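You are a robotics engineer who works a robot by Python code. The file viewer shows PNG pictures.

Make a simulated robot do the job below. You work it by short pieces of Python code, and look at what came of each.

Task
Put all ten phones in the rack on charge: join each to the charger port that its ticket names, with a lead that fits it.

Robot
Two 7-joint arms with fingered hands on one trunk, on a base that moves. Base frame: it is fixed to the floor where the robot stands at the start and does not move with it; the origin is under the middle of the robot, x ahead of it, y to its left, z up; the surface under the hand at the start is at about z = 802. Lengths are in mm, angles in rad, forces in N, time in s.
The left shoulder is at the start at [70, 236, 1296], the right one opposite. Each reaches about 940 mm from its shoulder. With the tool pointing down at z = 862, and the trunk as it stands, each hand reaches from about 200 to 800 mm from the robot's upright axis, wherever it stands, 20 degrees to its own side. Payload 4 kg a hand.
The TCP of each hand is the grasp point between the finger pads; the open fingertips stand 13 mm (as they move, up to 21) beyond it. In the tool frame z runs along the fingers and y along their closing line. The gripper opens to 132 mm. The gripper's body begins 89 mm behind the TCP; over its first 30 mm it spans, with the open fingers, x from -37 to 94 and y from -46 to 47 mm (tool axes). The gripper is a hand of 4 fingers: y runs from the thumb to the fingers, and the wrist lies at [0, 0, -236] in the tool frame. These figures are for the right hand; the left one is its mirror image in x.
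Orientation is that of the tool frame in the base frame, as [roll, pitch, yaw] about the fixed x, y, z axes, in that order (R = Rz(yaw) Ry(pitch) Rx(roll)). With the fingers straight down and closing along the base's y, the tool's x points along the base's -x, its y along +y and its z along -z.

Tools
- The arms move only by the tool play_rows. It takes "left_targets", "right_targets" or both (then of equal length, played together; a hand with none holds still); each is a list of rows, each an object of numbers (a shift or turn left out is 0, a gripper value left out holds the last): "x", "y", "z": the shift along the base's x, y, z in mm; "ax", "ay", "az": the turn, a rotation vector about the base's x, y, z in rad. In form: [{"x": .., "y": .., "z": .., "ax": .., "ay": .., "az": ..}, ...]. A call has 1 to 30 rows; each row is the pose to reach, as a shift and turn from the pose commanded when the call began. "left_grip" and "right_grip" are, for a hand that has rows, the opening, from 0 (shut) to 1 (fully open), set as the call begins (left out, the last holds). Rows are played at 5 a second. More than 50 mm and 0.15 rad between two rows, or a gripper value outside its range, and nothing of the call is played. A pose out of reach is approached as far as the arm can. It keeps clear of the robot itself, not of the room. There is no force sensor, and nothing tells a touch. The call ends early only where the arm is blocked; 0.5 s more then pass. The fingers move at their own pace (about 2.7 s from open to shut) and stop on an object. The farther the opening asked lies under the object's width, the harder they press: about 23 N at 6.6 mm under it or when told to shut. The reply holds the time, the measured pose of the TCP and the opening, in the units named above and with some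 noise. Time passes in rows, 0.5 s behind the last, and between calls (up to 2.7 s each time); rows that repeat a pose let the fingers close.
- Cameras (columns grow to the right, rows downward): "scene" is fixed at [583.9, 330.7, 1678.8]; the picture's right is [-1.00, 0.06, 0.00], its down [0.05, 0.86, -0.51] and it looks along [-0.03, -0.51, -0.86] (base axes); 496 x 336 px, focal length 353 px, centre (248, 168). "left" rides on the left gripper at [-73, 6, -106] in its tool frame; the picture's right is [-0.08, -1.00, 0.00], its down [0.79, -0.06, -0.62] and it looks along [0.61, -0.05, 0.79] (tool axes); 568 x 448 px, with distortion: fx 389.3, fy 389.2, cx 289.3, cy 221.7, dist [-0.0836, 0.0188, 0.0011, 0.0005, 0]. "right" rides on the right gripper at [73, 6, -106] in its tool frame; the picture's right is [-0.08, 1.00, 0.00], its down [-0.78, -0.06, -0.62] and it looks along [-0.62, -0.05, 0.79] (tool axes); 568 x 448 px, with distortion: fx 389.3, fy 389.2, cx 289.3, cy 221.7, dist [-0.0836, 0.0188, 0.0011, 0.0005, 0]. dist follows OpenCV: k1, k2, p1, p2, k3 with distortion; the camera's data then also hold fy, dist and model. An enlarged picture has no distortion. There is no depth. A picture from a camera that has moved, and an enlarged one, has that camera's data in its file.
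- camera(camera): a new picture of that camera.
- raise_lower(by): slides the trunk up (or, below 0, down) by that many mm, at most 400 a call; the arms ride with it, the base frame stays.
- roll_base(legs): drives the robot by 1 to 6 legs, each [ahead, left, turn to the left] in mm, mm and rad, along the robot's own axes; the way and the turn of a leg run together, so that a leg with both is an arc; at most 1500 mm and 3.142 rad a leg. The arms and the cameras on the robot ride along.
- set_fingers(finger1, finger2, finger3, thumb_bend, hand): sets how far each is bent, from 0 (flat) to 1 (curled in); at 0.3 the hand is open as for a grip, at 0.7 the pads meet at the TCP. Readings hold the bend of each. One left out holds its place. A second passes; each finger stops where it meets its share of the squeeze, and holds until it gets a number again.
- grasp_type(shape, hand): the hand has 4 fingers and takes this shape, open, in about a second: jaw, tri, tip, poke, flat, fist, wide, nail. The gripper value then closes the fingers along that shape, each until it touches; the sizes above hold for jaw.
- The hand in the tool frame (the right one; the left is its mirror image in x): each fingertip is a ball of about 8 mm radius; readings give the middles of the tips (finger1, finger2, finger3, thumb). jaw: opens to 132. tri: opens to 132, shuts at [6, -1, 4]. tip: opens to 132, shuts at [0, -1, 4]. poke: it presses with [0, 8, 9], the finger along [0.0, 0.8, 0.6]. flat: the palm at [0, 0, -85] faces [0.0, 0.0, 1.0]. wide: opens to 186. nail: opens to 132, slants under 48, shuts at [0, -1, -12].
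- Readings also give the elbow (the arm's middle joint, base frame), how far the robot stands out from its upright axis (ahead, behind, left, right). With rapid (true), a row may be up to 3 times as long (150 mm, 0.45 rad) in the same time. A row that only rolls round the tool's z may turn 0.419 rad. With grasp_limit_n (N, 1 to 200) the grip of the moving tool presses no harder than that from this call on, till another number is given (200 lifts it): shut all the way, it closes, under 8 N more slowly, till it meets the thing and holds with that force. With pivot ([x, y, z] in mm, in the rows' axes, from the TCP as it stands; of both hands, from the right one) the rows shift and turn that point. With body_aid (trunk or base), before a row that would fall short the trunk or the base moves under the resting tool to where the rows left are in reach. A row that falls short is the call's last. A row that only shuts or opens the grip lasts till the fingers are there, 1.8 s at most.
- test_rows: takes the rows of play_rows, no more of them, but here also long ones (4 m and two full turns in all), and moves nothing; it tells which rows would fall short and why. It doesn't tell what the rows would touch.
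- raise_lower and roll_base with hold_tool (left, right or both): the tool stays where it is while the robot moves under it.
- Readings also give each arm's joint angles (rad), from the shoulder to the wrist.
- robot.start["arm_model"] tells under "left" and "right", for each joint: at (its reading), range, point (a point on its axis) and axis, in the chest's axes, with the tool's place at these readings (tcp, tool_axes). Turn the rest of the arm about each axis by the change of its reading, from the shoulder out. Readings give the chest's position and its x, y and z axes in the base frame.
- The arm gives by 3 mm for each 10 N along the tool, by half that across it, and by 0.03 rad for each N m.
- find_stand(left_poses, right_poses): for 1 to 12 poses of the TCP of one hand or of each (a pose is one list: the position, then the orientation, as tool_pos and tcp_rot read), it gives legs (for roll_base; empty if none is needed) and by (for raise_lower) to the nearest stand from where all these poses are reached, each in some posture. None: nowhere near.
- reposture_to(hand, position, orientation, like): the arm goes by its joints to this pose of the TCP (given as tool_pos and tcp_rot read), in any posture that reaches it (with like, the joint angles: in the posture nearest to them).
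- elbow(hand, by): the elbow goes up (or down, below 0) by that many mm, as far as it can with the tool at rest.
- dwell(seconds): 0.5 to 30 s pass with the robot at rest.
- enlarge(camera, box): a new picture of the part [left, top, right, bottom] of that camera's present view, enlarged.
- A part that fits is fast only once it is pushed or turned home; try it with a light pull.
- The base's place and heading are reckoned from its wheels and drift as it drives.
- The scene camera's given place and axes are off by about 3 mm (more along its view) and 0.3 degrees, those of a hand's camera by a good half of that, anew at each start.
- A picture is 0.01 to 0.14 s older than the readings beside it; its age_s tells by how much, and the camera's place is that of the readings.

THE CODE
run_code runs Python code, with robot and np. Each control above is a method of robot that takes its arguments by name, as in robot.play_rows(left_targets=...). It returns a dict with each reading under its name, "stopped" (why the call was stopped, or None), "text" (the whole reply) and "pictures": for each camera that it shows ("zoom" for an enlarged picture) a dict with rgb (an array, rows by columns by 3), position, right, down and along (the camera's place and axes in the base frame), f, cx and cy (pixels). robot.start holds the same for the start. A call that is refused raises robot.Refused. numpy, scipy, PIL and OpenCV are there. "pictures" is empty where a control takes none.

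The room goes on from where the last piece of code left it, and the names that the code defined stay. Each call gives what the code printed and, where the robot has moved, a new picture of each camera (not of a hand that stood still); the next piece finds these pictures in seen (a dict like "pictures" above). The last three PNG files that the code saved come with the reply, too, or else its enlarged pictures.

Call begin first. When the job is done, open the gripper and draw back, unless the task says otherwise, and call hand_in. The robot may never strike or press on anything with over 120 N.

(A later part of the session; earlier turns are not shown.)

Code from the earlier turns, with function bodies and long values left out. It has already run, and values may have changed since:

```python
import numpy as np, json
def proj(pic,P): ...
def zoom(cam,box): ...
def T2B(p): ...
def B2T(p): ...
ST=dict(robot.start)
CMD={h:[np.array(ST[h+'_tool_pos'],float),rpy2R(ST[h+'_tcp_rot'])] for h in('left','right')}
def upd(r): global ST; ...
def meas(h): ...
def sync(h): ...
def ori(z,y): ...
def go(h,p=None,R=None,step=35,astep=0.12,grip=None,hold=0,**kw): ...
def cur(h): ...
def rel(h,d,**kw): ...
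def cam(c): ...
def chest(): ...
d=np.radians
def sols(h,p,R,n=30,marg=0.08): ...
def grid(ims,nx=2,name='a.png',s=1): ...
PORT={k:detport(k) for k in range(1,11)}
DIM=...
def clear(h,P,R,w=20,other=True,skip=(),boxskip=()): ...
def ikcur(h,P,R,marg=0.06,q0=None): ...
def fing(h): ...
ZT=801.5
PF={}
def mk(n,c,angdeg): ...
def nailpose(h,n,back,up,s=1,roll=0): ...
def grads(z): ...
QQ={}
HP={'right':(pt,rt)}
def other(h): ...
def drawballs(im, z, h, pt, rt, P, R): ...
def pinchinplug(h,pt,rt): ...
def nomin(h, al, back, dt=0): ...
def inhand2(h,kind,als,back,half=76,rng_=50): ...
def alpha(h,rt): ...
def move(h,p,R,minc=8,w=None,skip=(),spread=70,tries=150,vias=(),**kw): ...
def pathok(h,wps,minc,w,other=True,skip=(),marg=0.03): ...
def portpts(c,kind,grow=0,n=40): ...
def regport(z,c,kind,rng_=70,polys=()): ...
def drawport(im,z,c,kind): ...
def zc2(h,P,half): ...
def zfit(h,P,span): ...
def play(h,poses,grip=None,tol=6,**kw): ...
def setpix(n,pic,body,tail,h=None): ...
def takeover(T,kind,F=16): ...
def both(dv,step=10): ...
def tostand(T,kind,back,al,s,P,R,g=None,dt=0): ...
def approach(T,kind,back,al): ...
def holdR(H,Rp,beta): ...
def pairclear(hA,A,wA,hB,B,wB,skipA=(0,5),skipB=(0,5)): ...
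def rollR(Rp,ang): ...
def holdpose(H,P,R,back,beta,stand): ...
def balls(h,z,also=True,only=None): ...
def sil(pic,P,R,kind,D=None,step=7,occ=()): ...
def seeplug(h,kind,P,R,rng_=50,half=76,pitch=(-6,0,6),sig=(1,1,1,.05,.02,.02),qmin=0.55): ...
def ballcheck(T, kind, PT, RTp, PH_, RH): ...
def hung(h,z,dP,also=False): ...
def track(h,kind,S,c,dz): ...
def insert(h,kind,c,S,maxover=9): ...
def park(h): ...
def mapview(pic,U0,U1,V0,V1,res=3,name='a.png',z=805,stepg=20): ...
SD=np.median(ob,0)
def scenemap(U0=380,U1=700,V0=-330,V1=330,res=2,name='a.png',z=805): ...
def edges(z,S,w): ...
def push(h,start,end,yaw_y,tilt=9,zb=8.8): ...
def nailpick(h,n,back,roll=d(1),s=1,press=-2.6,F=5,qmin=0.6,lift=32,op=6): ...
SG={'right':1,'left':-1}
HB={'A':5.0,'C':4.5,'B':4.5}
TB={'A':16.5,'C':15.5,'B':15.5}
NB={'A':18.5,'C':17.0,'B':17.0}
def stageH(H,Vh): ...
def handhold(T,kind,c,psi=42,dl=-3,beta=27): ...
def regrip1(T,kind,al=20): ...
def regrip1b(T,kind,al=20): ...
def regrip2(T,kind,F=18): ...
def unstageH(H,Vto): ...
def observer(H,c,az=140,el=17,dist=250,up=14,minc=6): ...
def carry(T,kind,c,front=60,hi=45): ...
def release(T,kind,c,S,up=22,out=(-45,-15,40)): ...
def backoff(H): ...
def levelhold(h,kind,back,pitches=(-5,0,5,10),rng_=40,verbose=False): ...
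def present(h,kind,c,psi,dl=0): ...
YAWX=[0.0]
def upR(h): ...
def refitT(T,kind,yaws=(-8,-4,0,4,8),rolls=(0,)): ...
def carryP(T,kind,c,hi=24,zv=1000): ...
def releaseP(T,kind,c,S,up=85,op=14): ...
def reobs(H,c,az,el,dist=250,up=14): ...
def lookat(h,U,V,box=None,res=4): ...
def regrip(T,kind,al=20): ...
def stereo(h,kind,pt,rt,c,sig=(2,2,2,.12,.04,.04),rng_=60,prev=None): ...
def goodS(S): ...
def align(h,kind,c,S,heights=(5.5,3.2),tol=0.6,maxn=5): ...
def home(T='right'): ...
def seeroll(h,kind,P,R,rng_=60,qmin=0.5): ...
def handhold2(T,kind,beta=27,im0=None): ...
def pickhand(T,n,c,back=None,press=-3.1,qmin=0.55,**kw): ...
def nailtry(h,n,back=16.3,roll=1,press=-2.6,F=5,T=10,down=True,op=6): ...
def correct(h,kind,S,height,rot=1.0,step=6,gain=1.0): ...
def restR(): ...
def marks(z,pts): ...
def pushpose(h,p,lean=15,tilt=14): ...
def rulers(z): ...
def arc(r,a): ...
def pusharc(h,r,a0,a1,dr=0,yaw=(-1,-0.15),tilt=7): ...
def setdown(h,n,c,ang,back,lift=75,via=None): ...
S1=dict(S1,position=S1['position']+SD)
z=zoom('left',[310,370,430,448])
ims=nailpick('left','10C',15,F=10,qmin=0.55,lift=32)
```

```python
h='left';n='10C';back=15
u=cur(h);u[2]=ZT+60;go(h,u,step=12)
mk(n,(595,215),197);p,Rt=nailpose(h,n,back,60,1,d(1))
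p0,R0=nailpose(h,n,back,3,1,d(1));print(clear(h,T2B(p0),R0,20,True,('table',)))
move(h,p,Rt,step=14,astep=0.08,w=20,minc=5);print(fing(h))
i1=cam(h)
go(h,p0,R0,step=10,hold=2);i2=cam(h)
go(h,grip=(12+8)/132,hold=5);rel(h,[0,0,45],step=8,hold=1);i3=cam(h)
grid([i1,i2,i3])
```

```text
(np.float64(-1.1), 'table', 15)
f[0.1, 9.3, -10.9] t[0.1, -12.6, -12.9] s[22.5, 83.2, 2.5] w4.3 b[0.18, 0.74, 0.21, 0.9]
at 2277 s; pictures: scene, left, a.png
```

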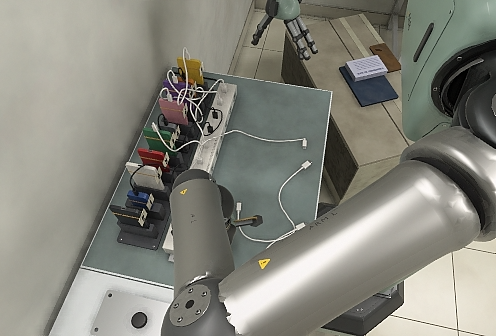

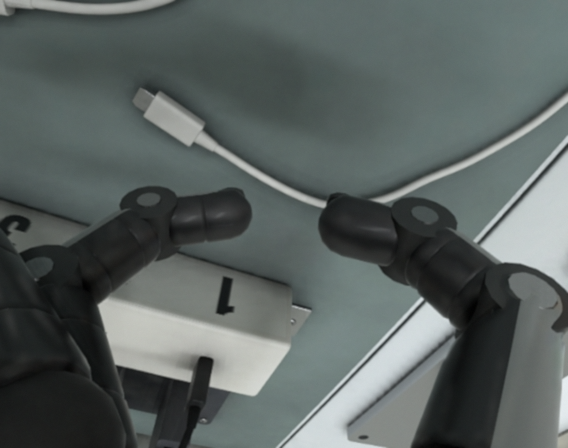

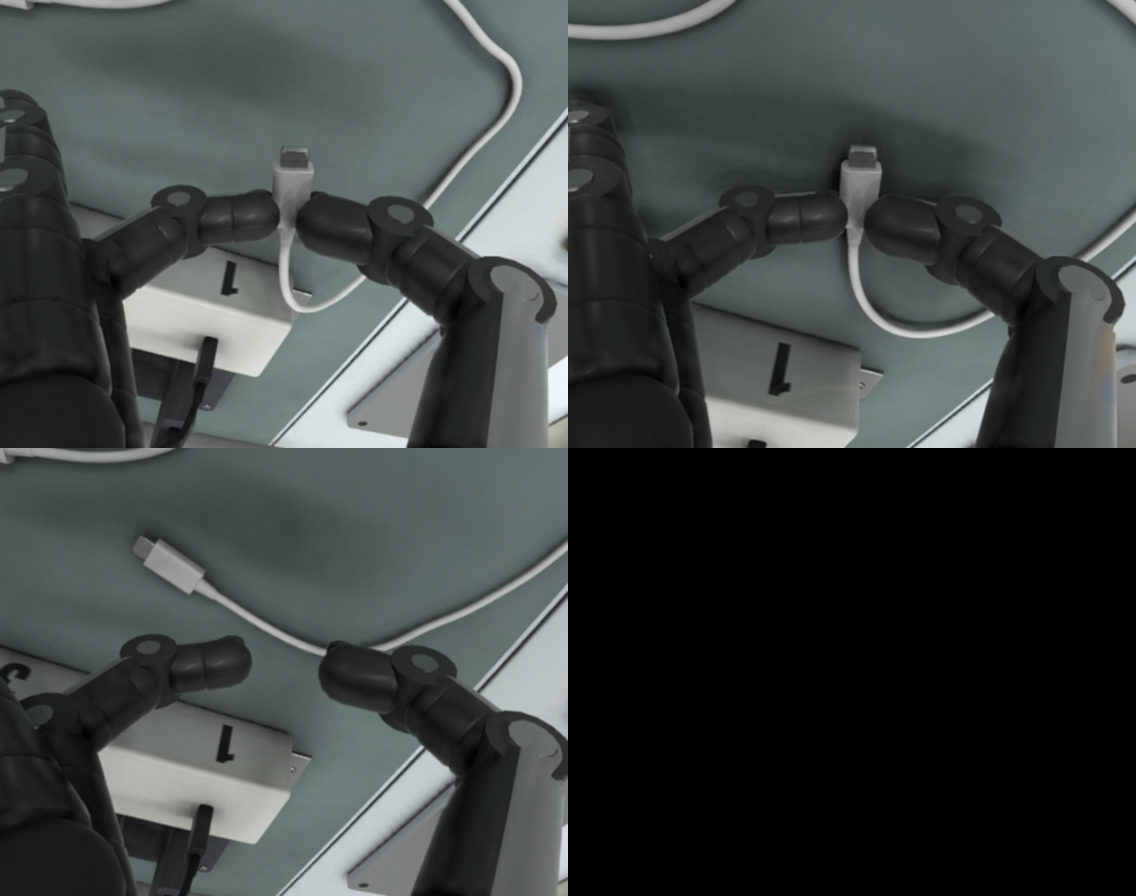

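```python
rel('left',[0,0,30])
pic=lookat('left',440,120,box=(380,560,0,240),res=4)
```

```text
at 2280 s; pictures: scene, left, a.png
```

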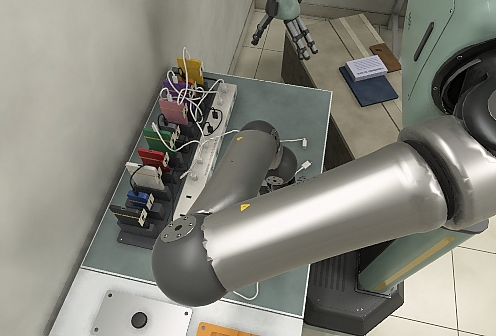

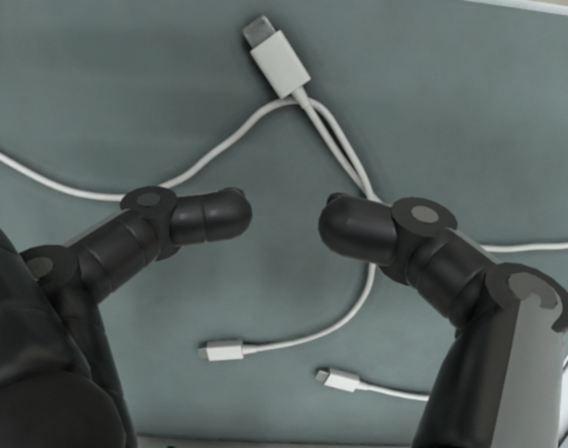

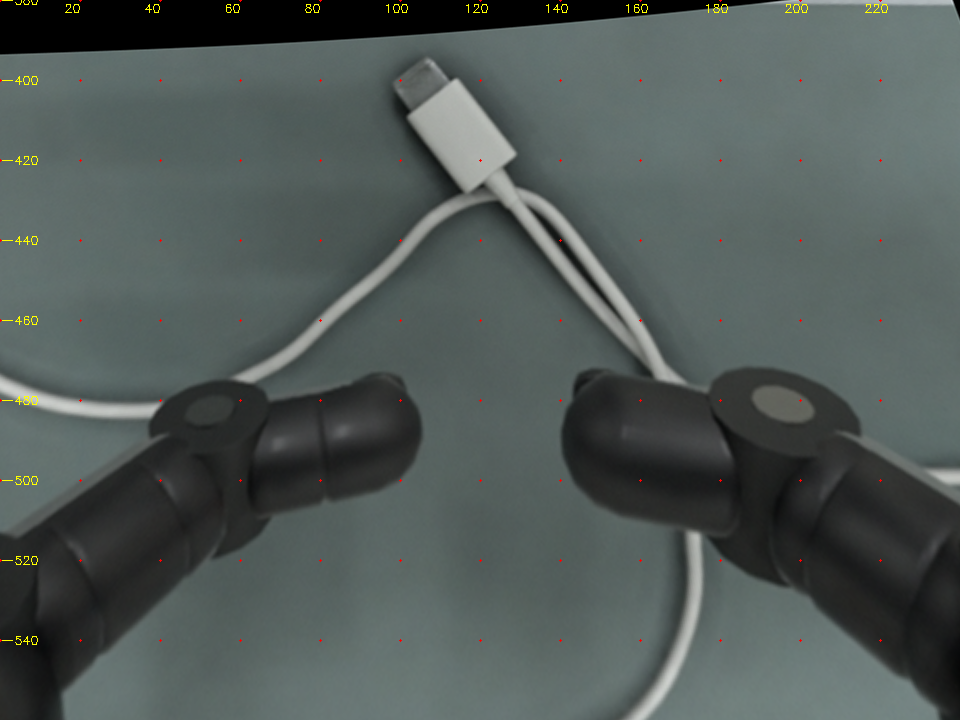

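```python
mk('10A',(414,115),215)
ims=nailpick('left','10A',13,lift=25)
grid(ims);print(fing('left'))
```

```text
10A c=[413.914 115.271 805.876] ang=218.4 q 0.83
10A c=[412.536 115.621 806.176] ang=218.5 q 0.83
press [-1.751 -0.882  0.888]
f[0.2, 13.0, -10.8] t[-0.5, -16.9, -12.4] s[23.6, 95.5, -6.0] w12.9 b[0.07, 0.72, 0.08, 0.55]
f[0.2, 13.0, -10.8] t[-0.5, -16.9, -12.4] s[22.9, 91.3, -2.7] w12.2 b[0.21, 0.72, 0.12, 0.55]
level [-12.132  -0.82   -7.777] a [-0.999  0.001 -0.042] w [ 0.003  0.999 -0.045] q [0.71 0.57 0.55]
[array([ 13.983,   2.906, -12.175]), array([-15.816,   5.825, -11.452])]
f[0.2, 13.0, -10.8] t[-0.5, -16.9, -12.4] s[22.9, 91.3, -2.7] w12.2 b[0.21, 0.72, 0.12, 0.55]
at 2289 s; pictures: scene, left, a.png
```

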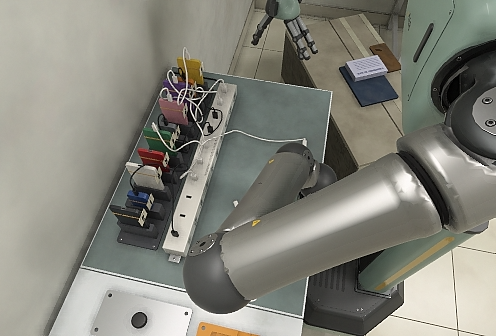

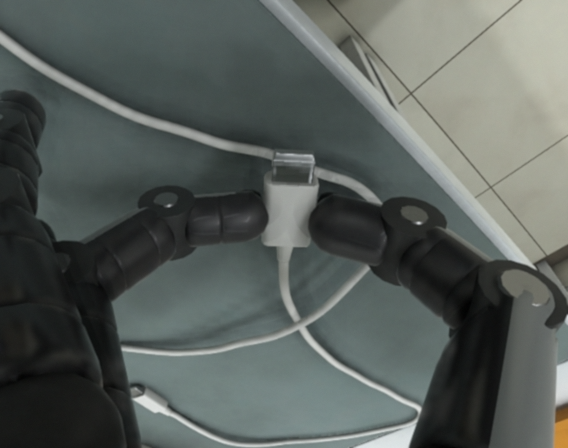

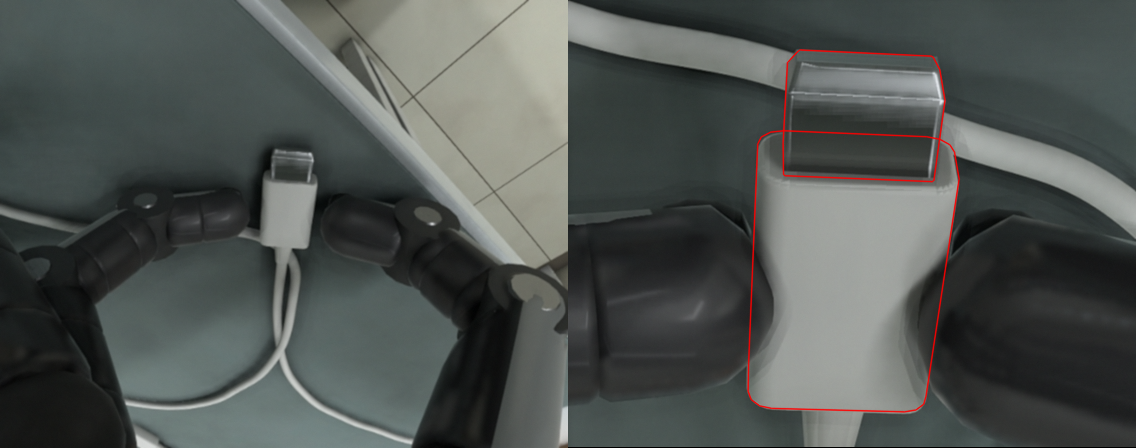

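```python
im=setdown('left','10A',(478,103),232,13,lift=30)
rel('left',[0,0,40]);
move('left',[500,250,930],ori([0,0,-1],[0,-1,0]))
park('left')
out=scenemap(380,720,-160,340,res=2.2)
```

```text
f[0.2, 13.0, -10.8] t[-0.5, -16.9, -12.4] s[22.9, 91.3, -2.7] w12.2 b[0.22, 0.72, 0.12, 0.55]
at 2304 s; pictures: scene, left, a.png
```

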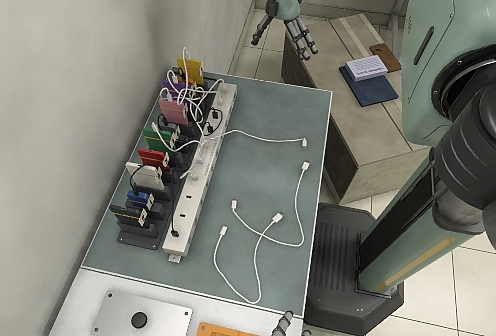

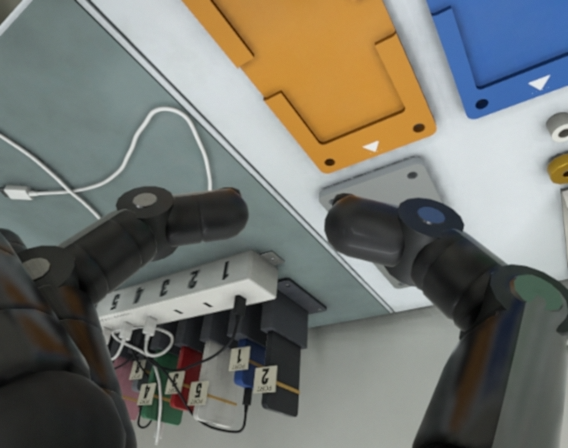

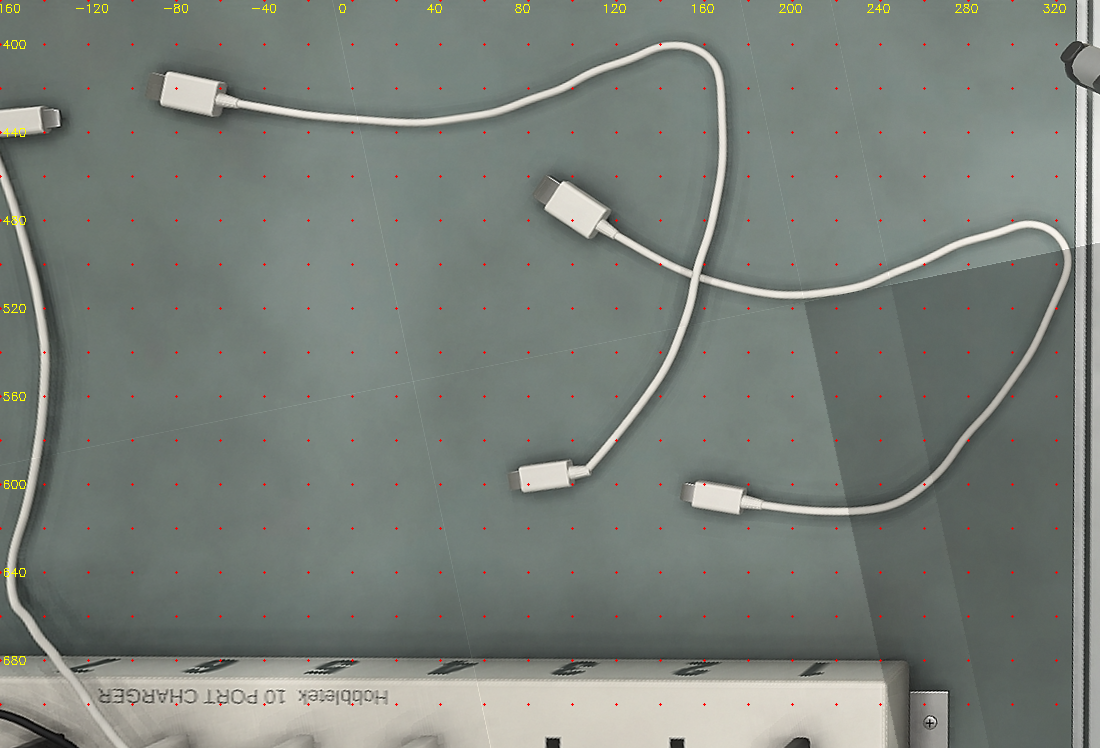

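```python
S1=cam('scene');S1=dict(S1,position=S1['position']+SD)
uv=np.ravel(proj(S1,T2B([505,156,805])));z=zoom('scene',[uv[0]-14,uv[1]-10,uv[0]+14,uv[1]+10]);grid([z])
q0=np.array([1.0,-0.1,-1.98,1.6,-1.27,-0.6,2.9])
for a in (261,275):
  mk('tmp9A',(422,-73),a)
  for dz in (0,-60,-120,-180):
    r=[]
    for up in (35,0):
        p,Rt=nailpose('left','tmp9A',16,up+dz,1,d(1));q,ok=ikcur('left',T2B(p),Rt,0.03,q0);r.append((ok,q.round(2)))
    print(a,dz,r)
mk('tmp9A',(422,-73),261);p,Rt=nailpose('left','tmp9A',16,0,1,d(1));sols('left',p,Rt);print('right');sols('right',*nailpose('right','tmp9A',16,0,1,d(1)))
print(chest())
```

```text
261 0 [(False, array([ 0.81,  0.12, -1.67,  1.76, -1.44, -0.77,  2.97])), (False, array([ 0.76,  0.08, -1.69,  1.67, -1.44, -0.83,  2.97]))]
261 -60 [(True, array([ 0.77,  0.05, -1.75,  1.62, -1.38, -0.83,  2.97])), (True, array([ 0.89, -0.02, -2.  ,  1.54, -1.13, -0.68,  2.97]))]
261 -120 [(True, array([ 0.87, -0.03, -2.04,  1.46, -1.04, -0.67,  2.9 ])), (True, array([ 0.81, -0.05, -2.08,  1.34, -0.94, -0.65,  2.79]))]
261 -180 [(True, array([ 0.77, -0.06, -2.1 ,  1.24, -0.86, -0.63,  2.71])), (True, array([ 0.71, -0.1 , -2.12,  1.09, -0.77, -0.59,  2.6 ]))]
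275 0 [(False, array([ 0.57,  0.2 , -1.45,  1.76, -1.44, -0.98,  2.97])), (False, array([ 0.55,  0.15, -1.47,  1.66, -1.44, -1.02,  2.97]))]
275 -60 [(False, array([ 0.53,  0.11, -1.48,  1.58, -1.44, -1.04,  2.97])), (True, array([ 0.61,  0.08, -1.63,  1.5 , -1.3 , -0.95,  2.97]))]
275 -120 [(True, array([ 0.7 ,  0.05, -1.82,  1.44, -1.13, -0.83,  2.97])), (True, array([ 0.76, -0.02, -2.  ,  1.33, -0.96, -0.71,  2.97]))]
275 -180 [(True, array([ 0.75, -0.05, -2.06,  1.24, -0.88, -0.66,  2.92])), (True, array([ 0.69, -0.08, -2.09,  1.08, -0.78, -0.61,  2.81]))]
    [-0.163 -0.066 -0.669  1.73  -1.228 -1.741  1.72 ] m 0.24 elb [ 221.  179. 1034.]
    [-0.138  0.051 -0.821  1.799 -0.736 -1.685  1.394] m 0.32 elb [ 226.  216. 1031.]
    [-0.098  0.127 -0.976  1.832 -0.242 -1.665  1.064] m 0.34 elb [ 236.  239. 1031.]
    [ 0.028  0.162 -1.26   1.811  0.611 -1.677  0.497] m 0.33 elb [ 271.  248. 1032.]
    [ 0.214  0.098 -1.531  1.7    1.386 -1.776 -0.009] m 0.08 elb [ 327.  224. 1038.]
right
    [-0.374  0.124 -0.489  2.01  -0.715 -1.659 -1.772] m 0.35 elb [ 152. -278. 1046.]
    [-0.158  0.348 -1.03   2.01   0.709 -1.658 -2.626] m 0.35 elb [ 216. -343. 1045.]
    [ 0.852  0.362 -1.788  1.941 -1.363 -0.779  0.155] m 0.10 elb [ 501. -344. 1154.]
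    [ 1.198  0.187 -2.213  1.982 -1.028 -0.592  0.33 ] m 0.35 elb [ 568. -289. 1236.]
(array([ 175.6,  -64.3, 1378.6]), array([[ 0.964,  0.265,  0.002],
       [-0.265,  0.964, -0.   ],
       [-0.002, -0.   ,  1.   ]]))
at 2304 s; pictures: a.png
```

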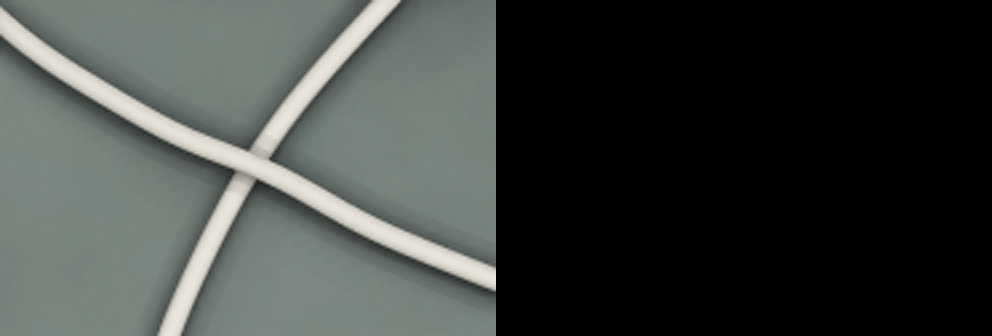

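```python
move('left',[560,282,1010],ori([0,-0.3,-1],[-1,-0.4,0]))
move('left',[480,200,900],ori([0,0,-1],[0,-1,0]),grip=22/132,w=30)
print(chest()[0]);upd(robot.raise_lower(by=100));print(chest()[0])
for h in ('left','right'):
    CMD[h][0]=CMD[h][0]+[0,0,100];print(h,CMD[h][0]-meas(h)[0])
```

```text
[ 176.6  -64.7 1381. ]
[ 177.   -66.3 1459.5]
left [ 1.777  0.352 23.5  ]
right [ 0.06   1.637 22.7  ]
at 2311 s; pictures: scene, right, left
```

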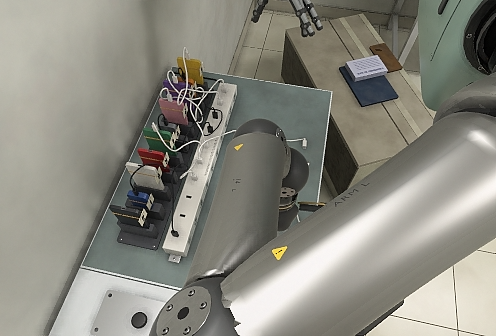

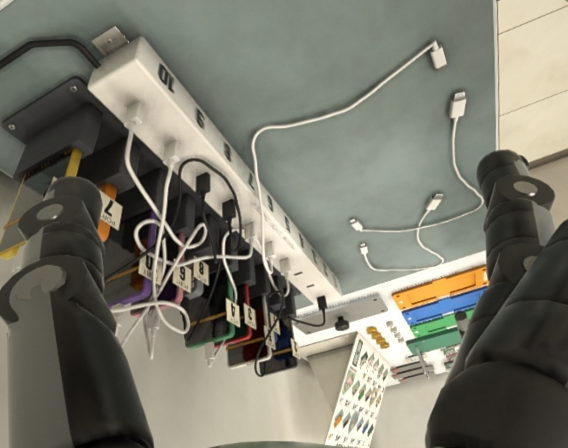

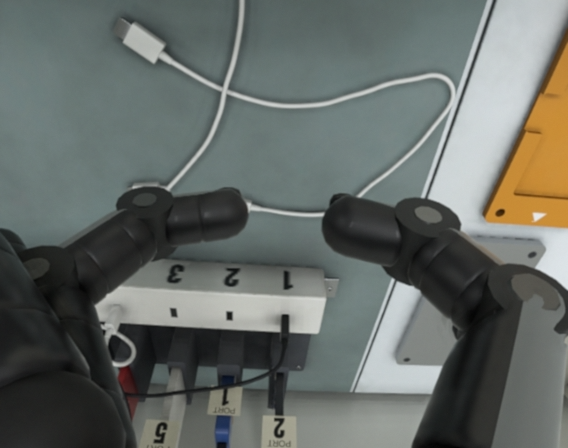

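```python
print(ST['text'][:600])
for h in ('left','right'):sync(h)
mk('9A',(422,-73),261)
q=None
for up in (35,0):
    p,Rt=nailpose('left','9A',16,up,1,d(1));print(ikcur('left',T2B(p),Rt,0.03),clear('left',T2B(p),Rt,22))
```

```text
t: 2311.4
left_tool_pos: [514.1, 65.0, 976.5]
left_tcp_rot: [-3.136, -0.003, -0.268]
left_width: 22.4
left_shape: nail
left_bend: [0.01, 0.69, 0.03, 0.52]
left_fingertips: [[-22.2, 101.2, -12.1], [0.1, 18.4, -10.8], [23.2, 98.9, -8.9], [-0.3, -20.9, -12.7]]
left_joint angles: [1.379, 0.85, -2.073, 2.318, -1.155, -0.529, 1.388]
left_elbow: [600.4, 311.6, 1397.4]
right_tool_pos: [452.2, -468.5, 1067.3]
right_tcp_rot: [3.031, 0.275, -2.224]
right_width: 131.8
right_shape: tip
right_bend: [0.01, 0.29, 0.01, 0.29]
right_fingertips: [[23.3, 103.3, -12.1], [0.1, 73.5, 4.9], [-22.4, 102.0, -10.8], [-0
(array([ 0.851,  0.017, -1.913,  1.581, -1.219, -0.74 ,  2.972]), True) (np.float64(30.9), 'table', 15)
(array([ 0.803,  0.014, -1.944,  1.475, -1.097, -0.744,  2.841]), True) (np.float64(-4.1), 'table', 15)
at 2311 s; pictures: none, as the robot has not moved
```

```python
T='left';H='right'
a=nailpick(T,'9A',NB['A'],press=-2.6,qmin=0.55);grid(a);print(NB,HB,TB,SG)
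```

```text
9A c=[422.996 -72.883 805.057] ang=258.1 q 0.78
9A c=[422.58  -72.549 805.366] ang=258.1 q 0.79
press [-0.157 -0.22   0.388]
f[0.6, 13.1, -10.5] t[-0.3, -17.3, -12.9] s[23.3, 94.8, -5.4] w11.8 b[0.1, 0.72, 0.1, 0.55]
f[0.6, 13.1, -10.5] t[-0.2, -17.0, -12.1] s[23.4, 88.3, -1.0] w11.7 b[0.22, 0.72, 0.15, 0.55]
level [-17.32   -0.672  -7.294] a [-0.999  0.016 -0.045] w [ 0.018  0.999 -0.041] q [0.7  0.6  0.55]
[array([ 14.206,   3.429, -17.536]), array([-15.814,   6.234, -17.143])]
{'A': 18.5, 'C': 17.0, 'B': 17.0} {'A': 5.0, 'C': 4.5, 'B': 4.0} {'A': 16.5, 'C': 15.5, 'B': 15.5} {'right': 1, 'left': -1}
at 2322 s; pictures: scene, left, a.png
```

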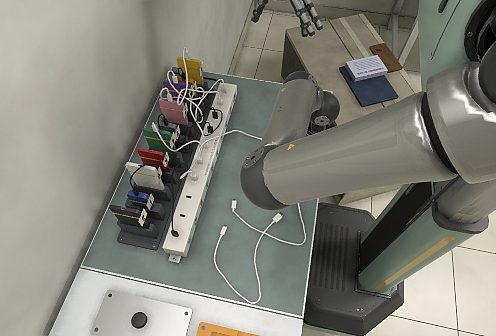

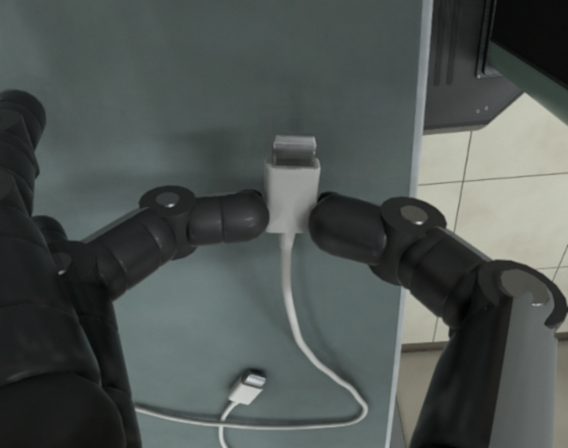

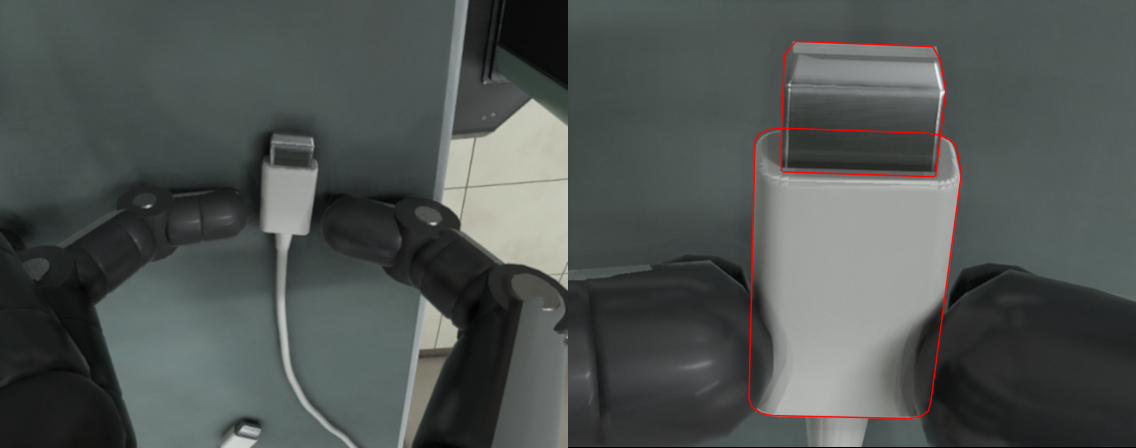

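```python
mk('9A',(480,10),228);p,Rt=nailpose(T,'9A',NB['A'],150,1,d(1))
move(T,p,Rt,step=14,astep=0.07,w=20)
z0=chest()[0][2];upd(robot.raise_lower(by=-77));print(chest()[0][2]-z0)
for h in ('left','right'):sync(h)
print(fing(T))
stageH(H,75)
im0=present(T,'A',[520,75,945],SG[T]*42,-3)
if QQ['hand']<0.5:grid([im0]);raise RuntimeError('poor hold')
grid(handhold2(T,'A',27,im0))
```

```text
-75.79999999999995
f[-0.2, 13.2, -9.9] t[-0.1, -15.4, -13.1] s[23.4, 88.3, -1.0] w10.5 b[0.22, 0.72, 0.15, 0.56]
level [-17.142  -0.759  -6.492] a [-0.998  0.032 -0.05 ] w [ 0.033  0.999 -0.026] q [0.71 0.65 0.62]
seeroll right shift [ 0.009  0.705 -0.589] turn [ 0.6 -0.3 -0.6] q [0.66 0.42 0.52 0.45 0.36]
see right shift(w,t,a) [-0.398 -0.095  0.525] turn [ 0.4 -0.1 -0.1] depth 0.1 q 0.59 pinch [ 0.526  0.162 -5.148]
f[0.9, 12.2, -11.3] t[-0.3, -16.7, -13.7] s[23.4, 88.3, -1.0] w10.7 b[0.22, 0.72, 0.15, 0.55]
at 2338 s; pictures: scene, right, left, a.png
```

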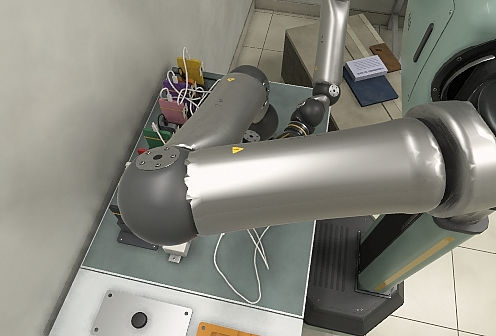

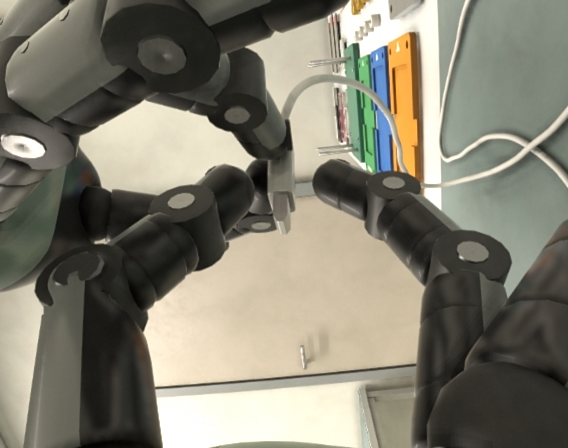

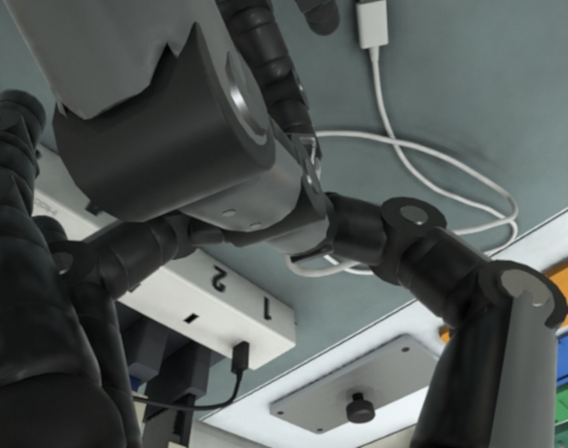

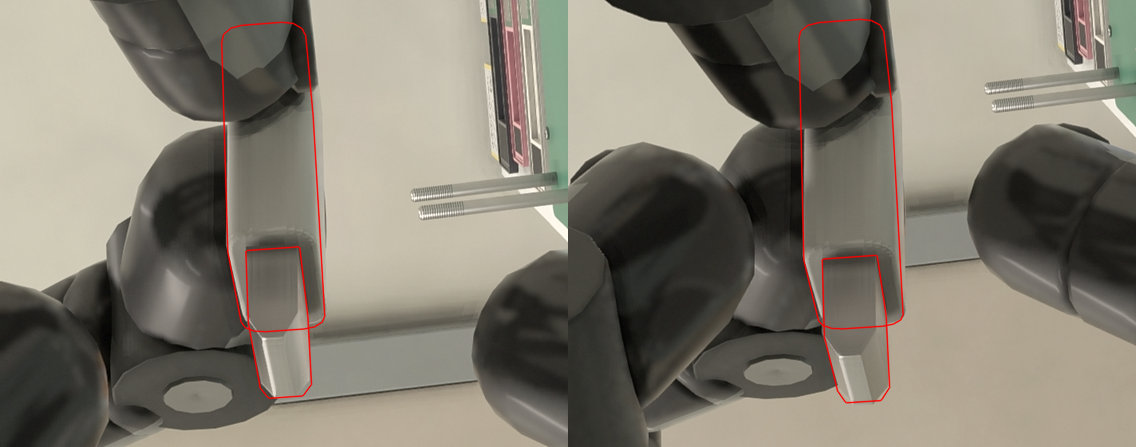

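```python
grid(regrip(T,'A',20))
```

```text
H f[-0.3, 7.6, 4.4] t[0.2, -11.5, 2.7] s[-22.8, 84.8, 1.0] w3.8 b[0.26, 0.7, 0.19, 0.68]
H sees 0.75 [-0.055  0.008  0.258] [ 1.9 -0.5 -0.6]
T sees 0.79 [ 1.395  0.175 -0.228] [-0.   1.1 -0.2]
see left shift(w,t,a) [-0.201  0.262 -0.084] turn [-0.1  0.2 -0.1] depth -0.2 q 0.76 pinch [ -0.591  -0.041 -15.812]
ballcheck (score,along ray,t) [[1.0, 0.8, -1.1], [0.42, -3.6, 2.91]]
  off [-0.231  0.886 -0.557]
see left shift(w,t,a) [-0.428 -0.339  0.143] turn [-0.1 -0.  -0.1] depth 0.4 q 0.71 pinch [ -0.448   0.56  -16.042]
ballcheck (score,along ray,t) [[0.97, 0.4, -0.17], [0.42, -2.8, 2.87]]
  off [-0.391 -0.046 -0.092]
T f[-0.3, 12.5, 5.3] t[0.5, -14.7, 2.7] s[22.9, 77.8, 3.0] w11.7 b[0.26, 0.68, 0.26, 0.66]
see right shift(w,t,a) [ 0.764  1.187 -1.605] turn [-0.5 -0.2 -0.1] depth 0.3 q 0.75 pinch [13.236  0.011 21.891]
see left shift(w,t,a) [ 0.425 -0.175 -0.363] turn [-0.2 -1.1 -0.6] depth -0.1 q 0.68 pinch [ -0.31    0.155 -16.573]
alpha 20.883896027042372
refit [0.73 0.72 0.74] [-0.   0.2 -0.2] pinch [ -0.248   0.207 -16.607] alpha 20.9
at 2363 s; pictures: scene, right, left, a.png
```

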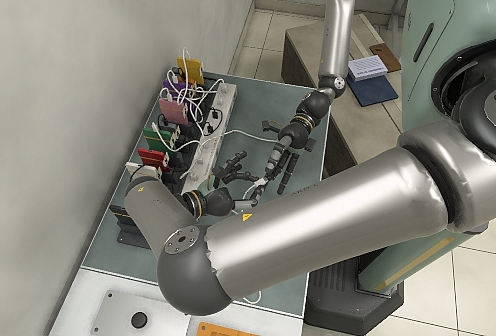

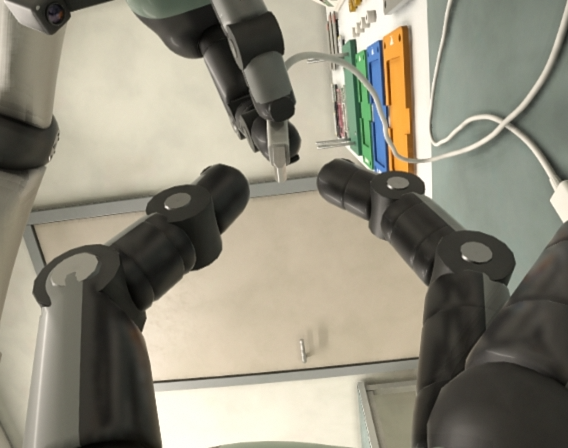

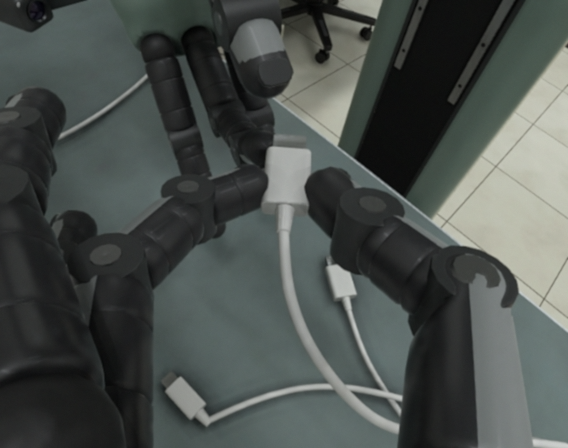

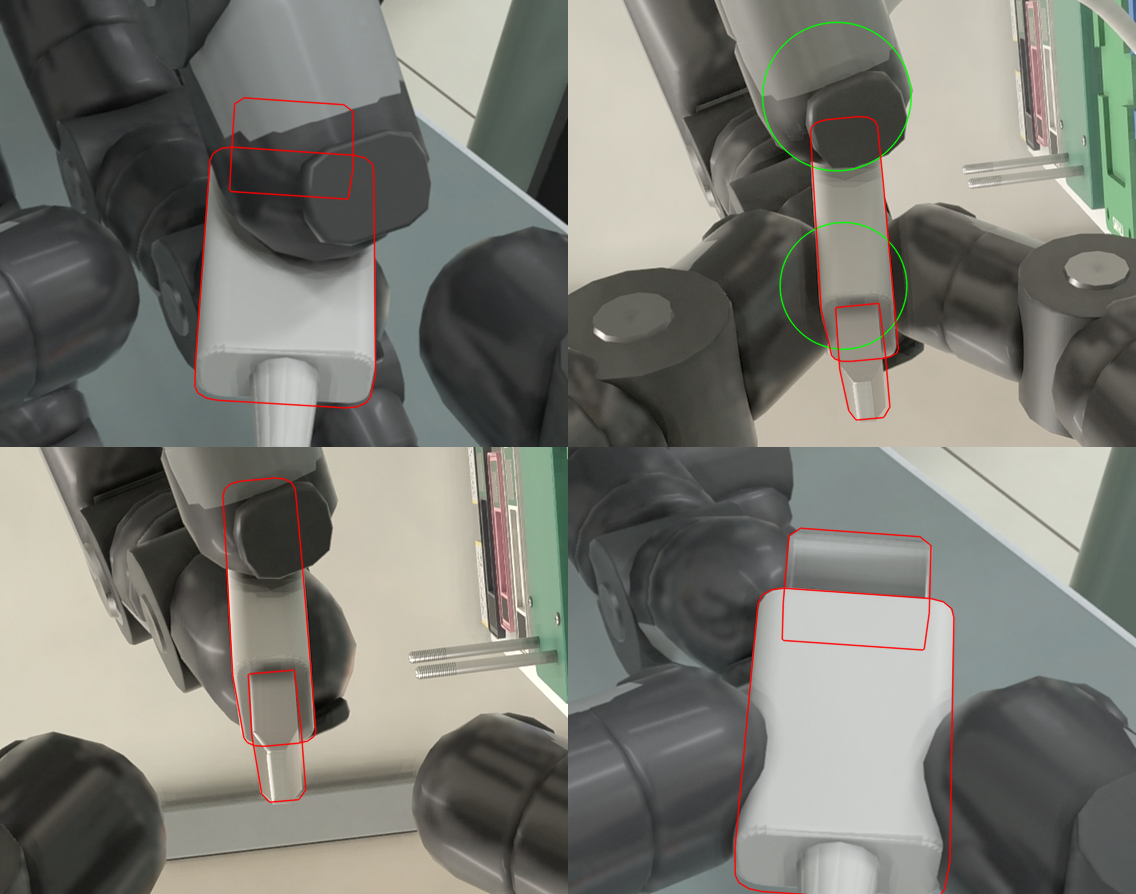

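```python
print(YAWX)
c=np.array(PORT[3]);unstageH(H,c[1]);carry(T,'A',c);observer(H,c,az=146,el=18);S=stereo(T,'A',*HP[T],c)
print({k:v for k,v in S.items() if k not in('ims','im')} if False else list(S.keys()))
grid(S['ims']) if 'ims' in S else None
```

```text
[0]
clear (np.float64(2.4), 't_white', 7)
tip-port [ 0.647 -0.268  9.313] turn(U,V,Z) [ 0.3  0.9 -0.3] q 0.73 [0.69 0.89 0.87 1.  ] [0.05, 0.05]
['P', 'R', 'tip', 'rv', 'ims', 'q', 'qs', 'e', 'pt', 'rt', 'dl', 'zs', 'P0', 'dls']
at 2383 s; pictures: scene, right, left, a.png
```

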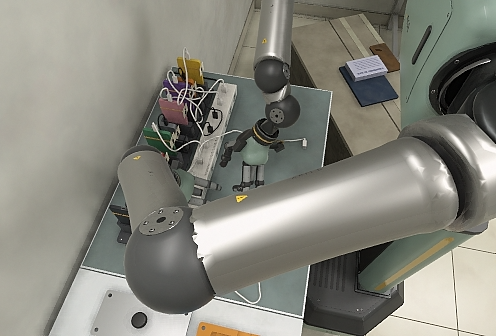

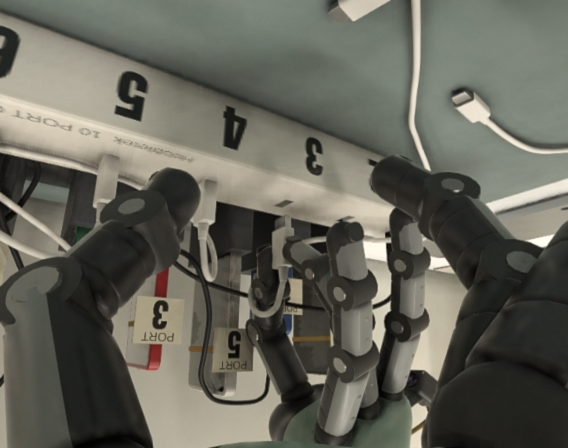

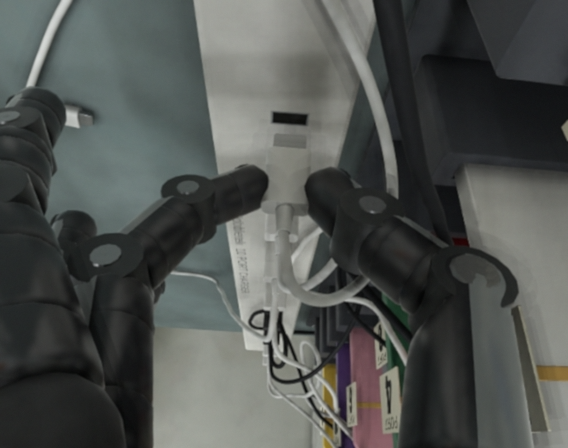

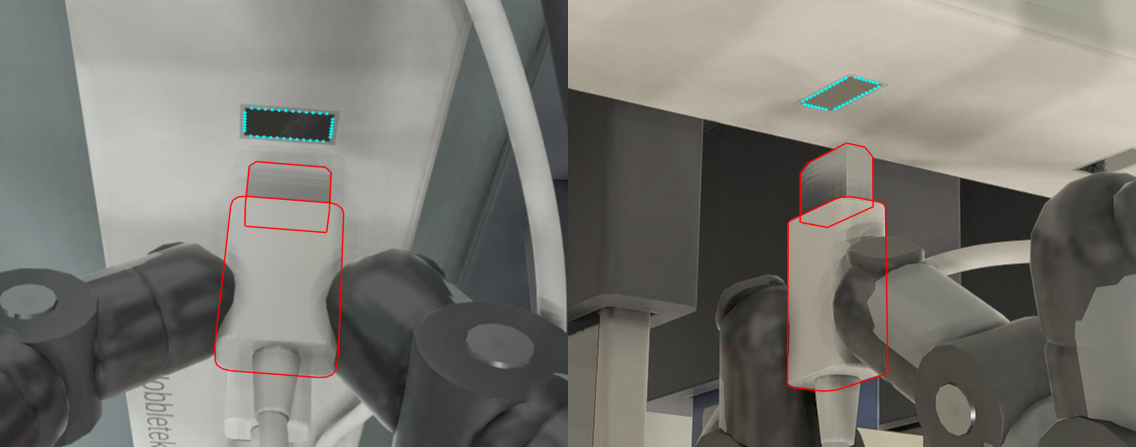

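```python
S=align(T,'A',c,S);ims=insert(T,'A',c,S);grid(ims)
```

```text
tip-port [-0.709 -0.417  5.567] turn(U,V,Z) [-0.3  0.8  0.1] q 0.74 [0.78 1.   0.8  1.  ] [0.02, 0.02]
tip-port [-0.001 -0.128  3.319] turn(U,V,Z) [-0.4  1.3 -0.4] q 0.62 [0.74 0.5  0.76 0.84] [0.18, 0.18]
gap [ 0.043 -0.04   8.196] tilt [ 0.6 -0.7] q 0.76 give [ 0.035 -0.356  1.225] 11.7
gap [ 0.085 -0.176  6.564] tilt [0.3 0.5] q 0.75 give [ 1.158 -0.669  1.225] 12.0
gap [ 0.088 -0.23   5.713] tilt [0.2 0.1] q 0.72 give [ 0.148 -0.014  3.525] 12.1
gap [ 0.081 -0.304  5.097] tilt [-0.3 -0.3] q 0.70 give [ 0.772 -0.776  5.125] 12.6
gap [ 0.111 -0.322  3.475] tilt [-0.4  1.3] q 0.70 give [ 1.185 -0.766  4.625] 12.9
gap [ 0.071 -0.24   0.621] tilt [0.1 1.4] q 0.45 give [ 2.142 -1.511  3.625] 13.0
gap [ 0.068 -0.271  0.711] tilt [-0.2  0.2] q 0.45 give [ 2.212 -1.702  5.025] 13.5
gap [ 0.027 -0.069  0.498] tilt [-0.   1.4] q 0.42 give [ 1.79  -1.299  6.725] 13.4
cmd gap -9.2 lat [0.    0.597]
at 2390 s; pictures: scene, left, a.png
```

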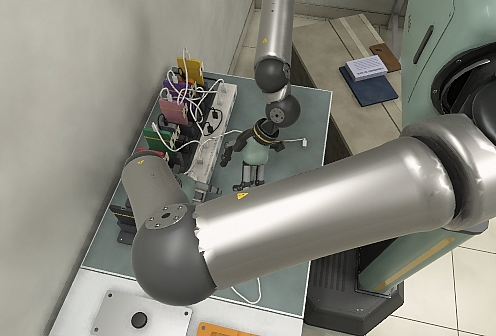

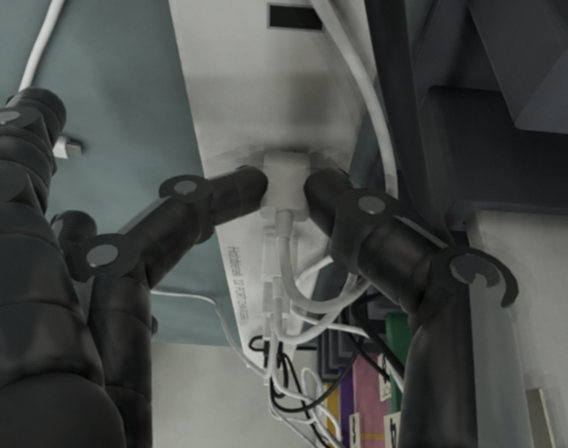

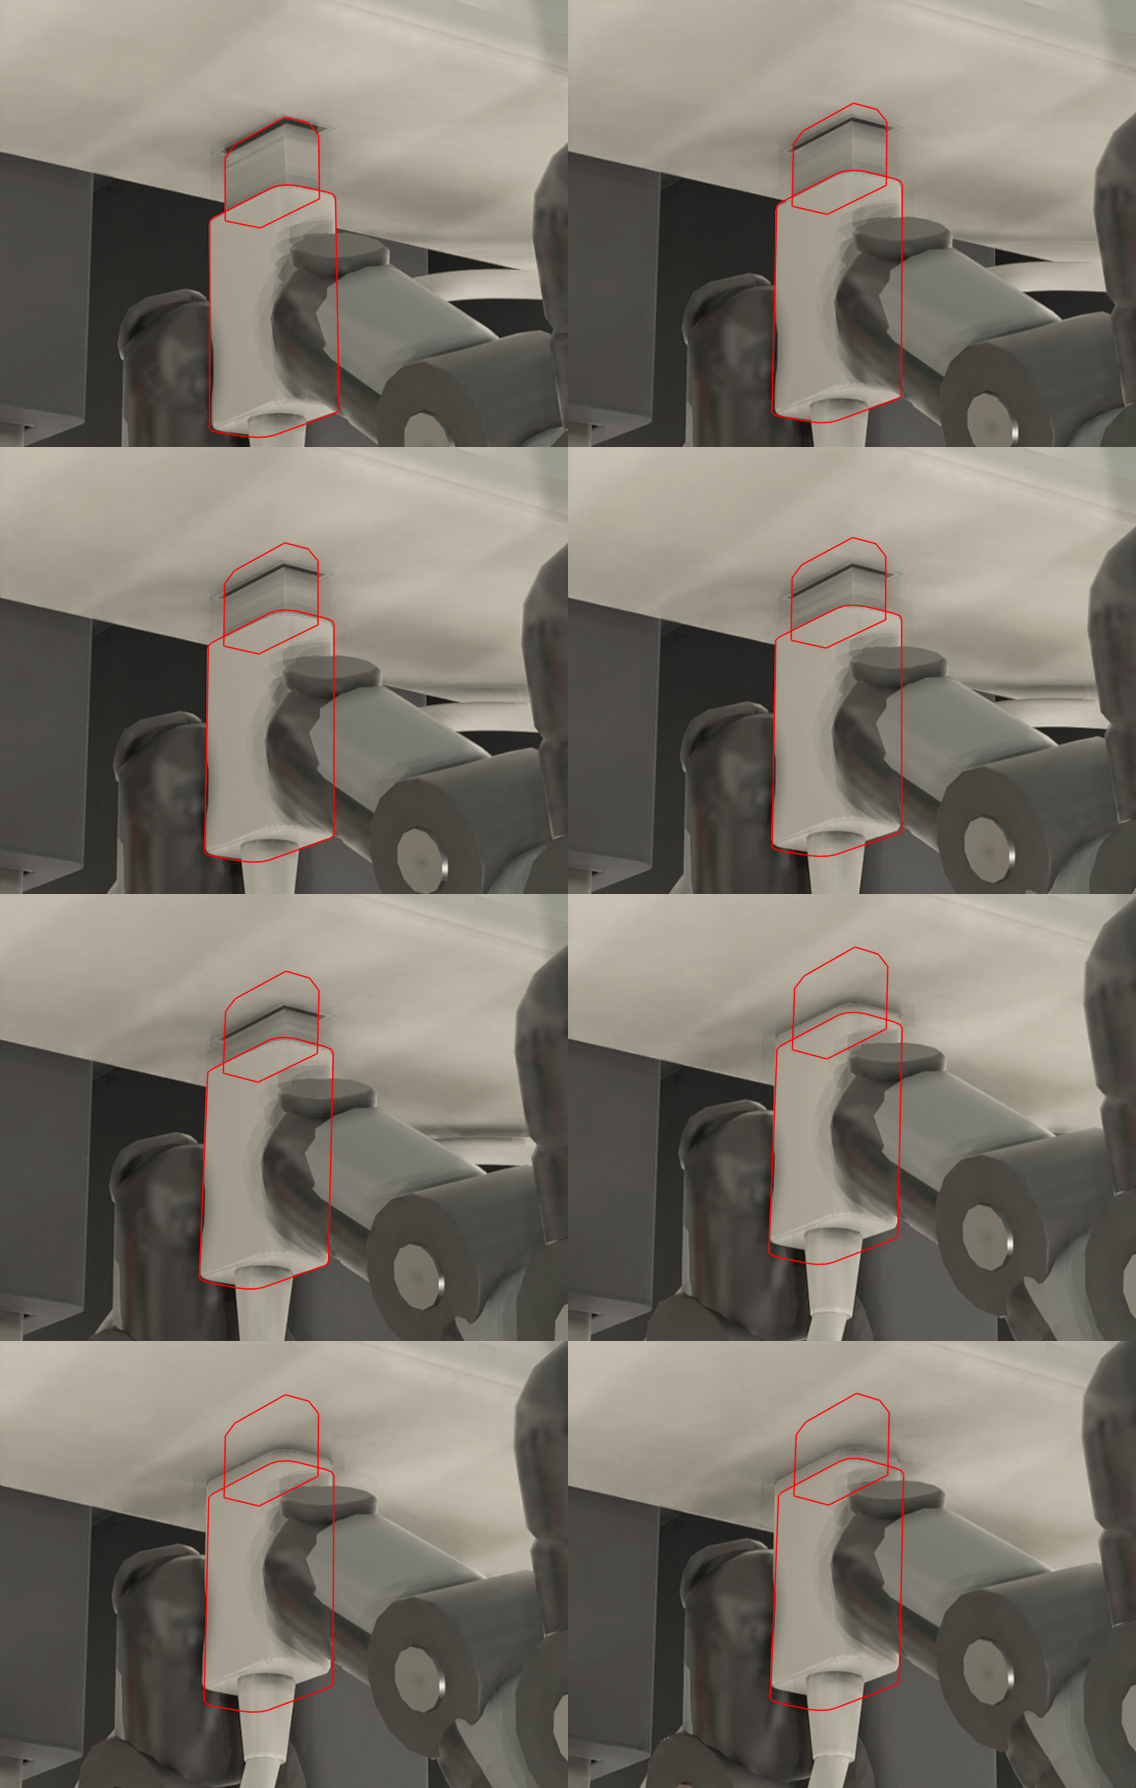

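```python
ims=release(T,'A',c,S);grid(ims+[cam(T),cam(H)])
```

```text
at 2396 s; pictures: scene, left, a.png
```

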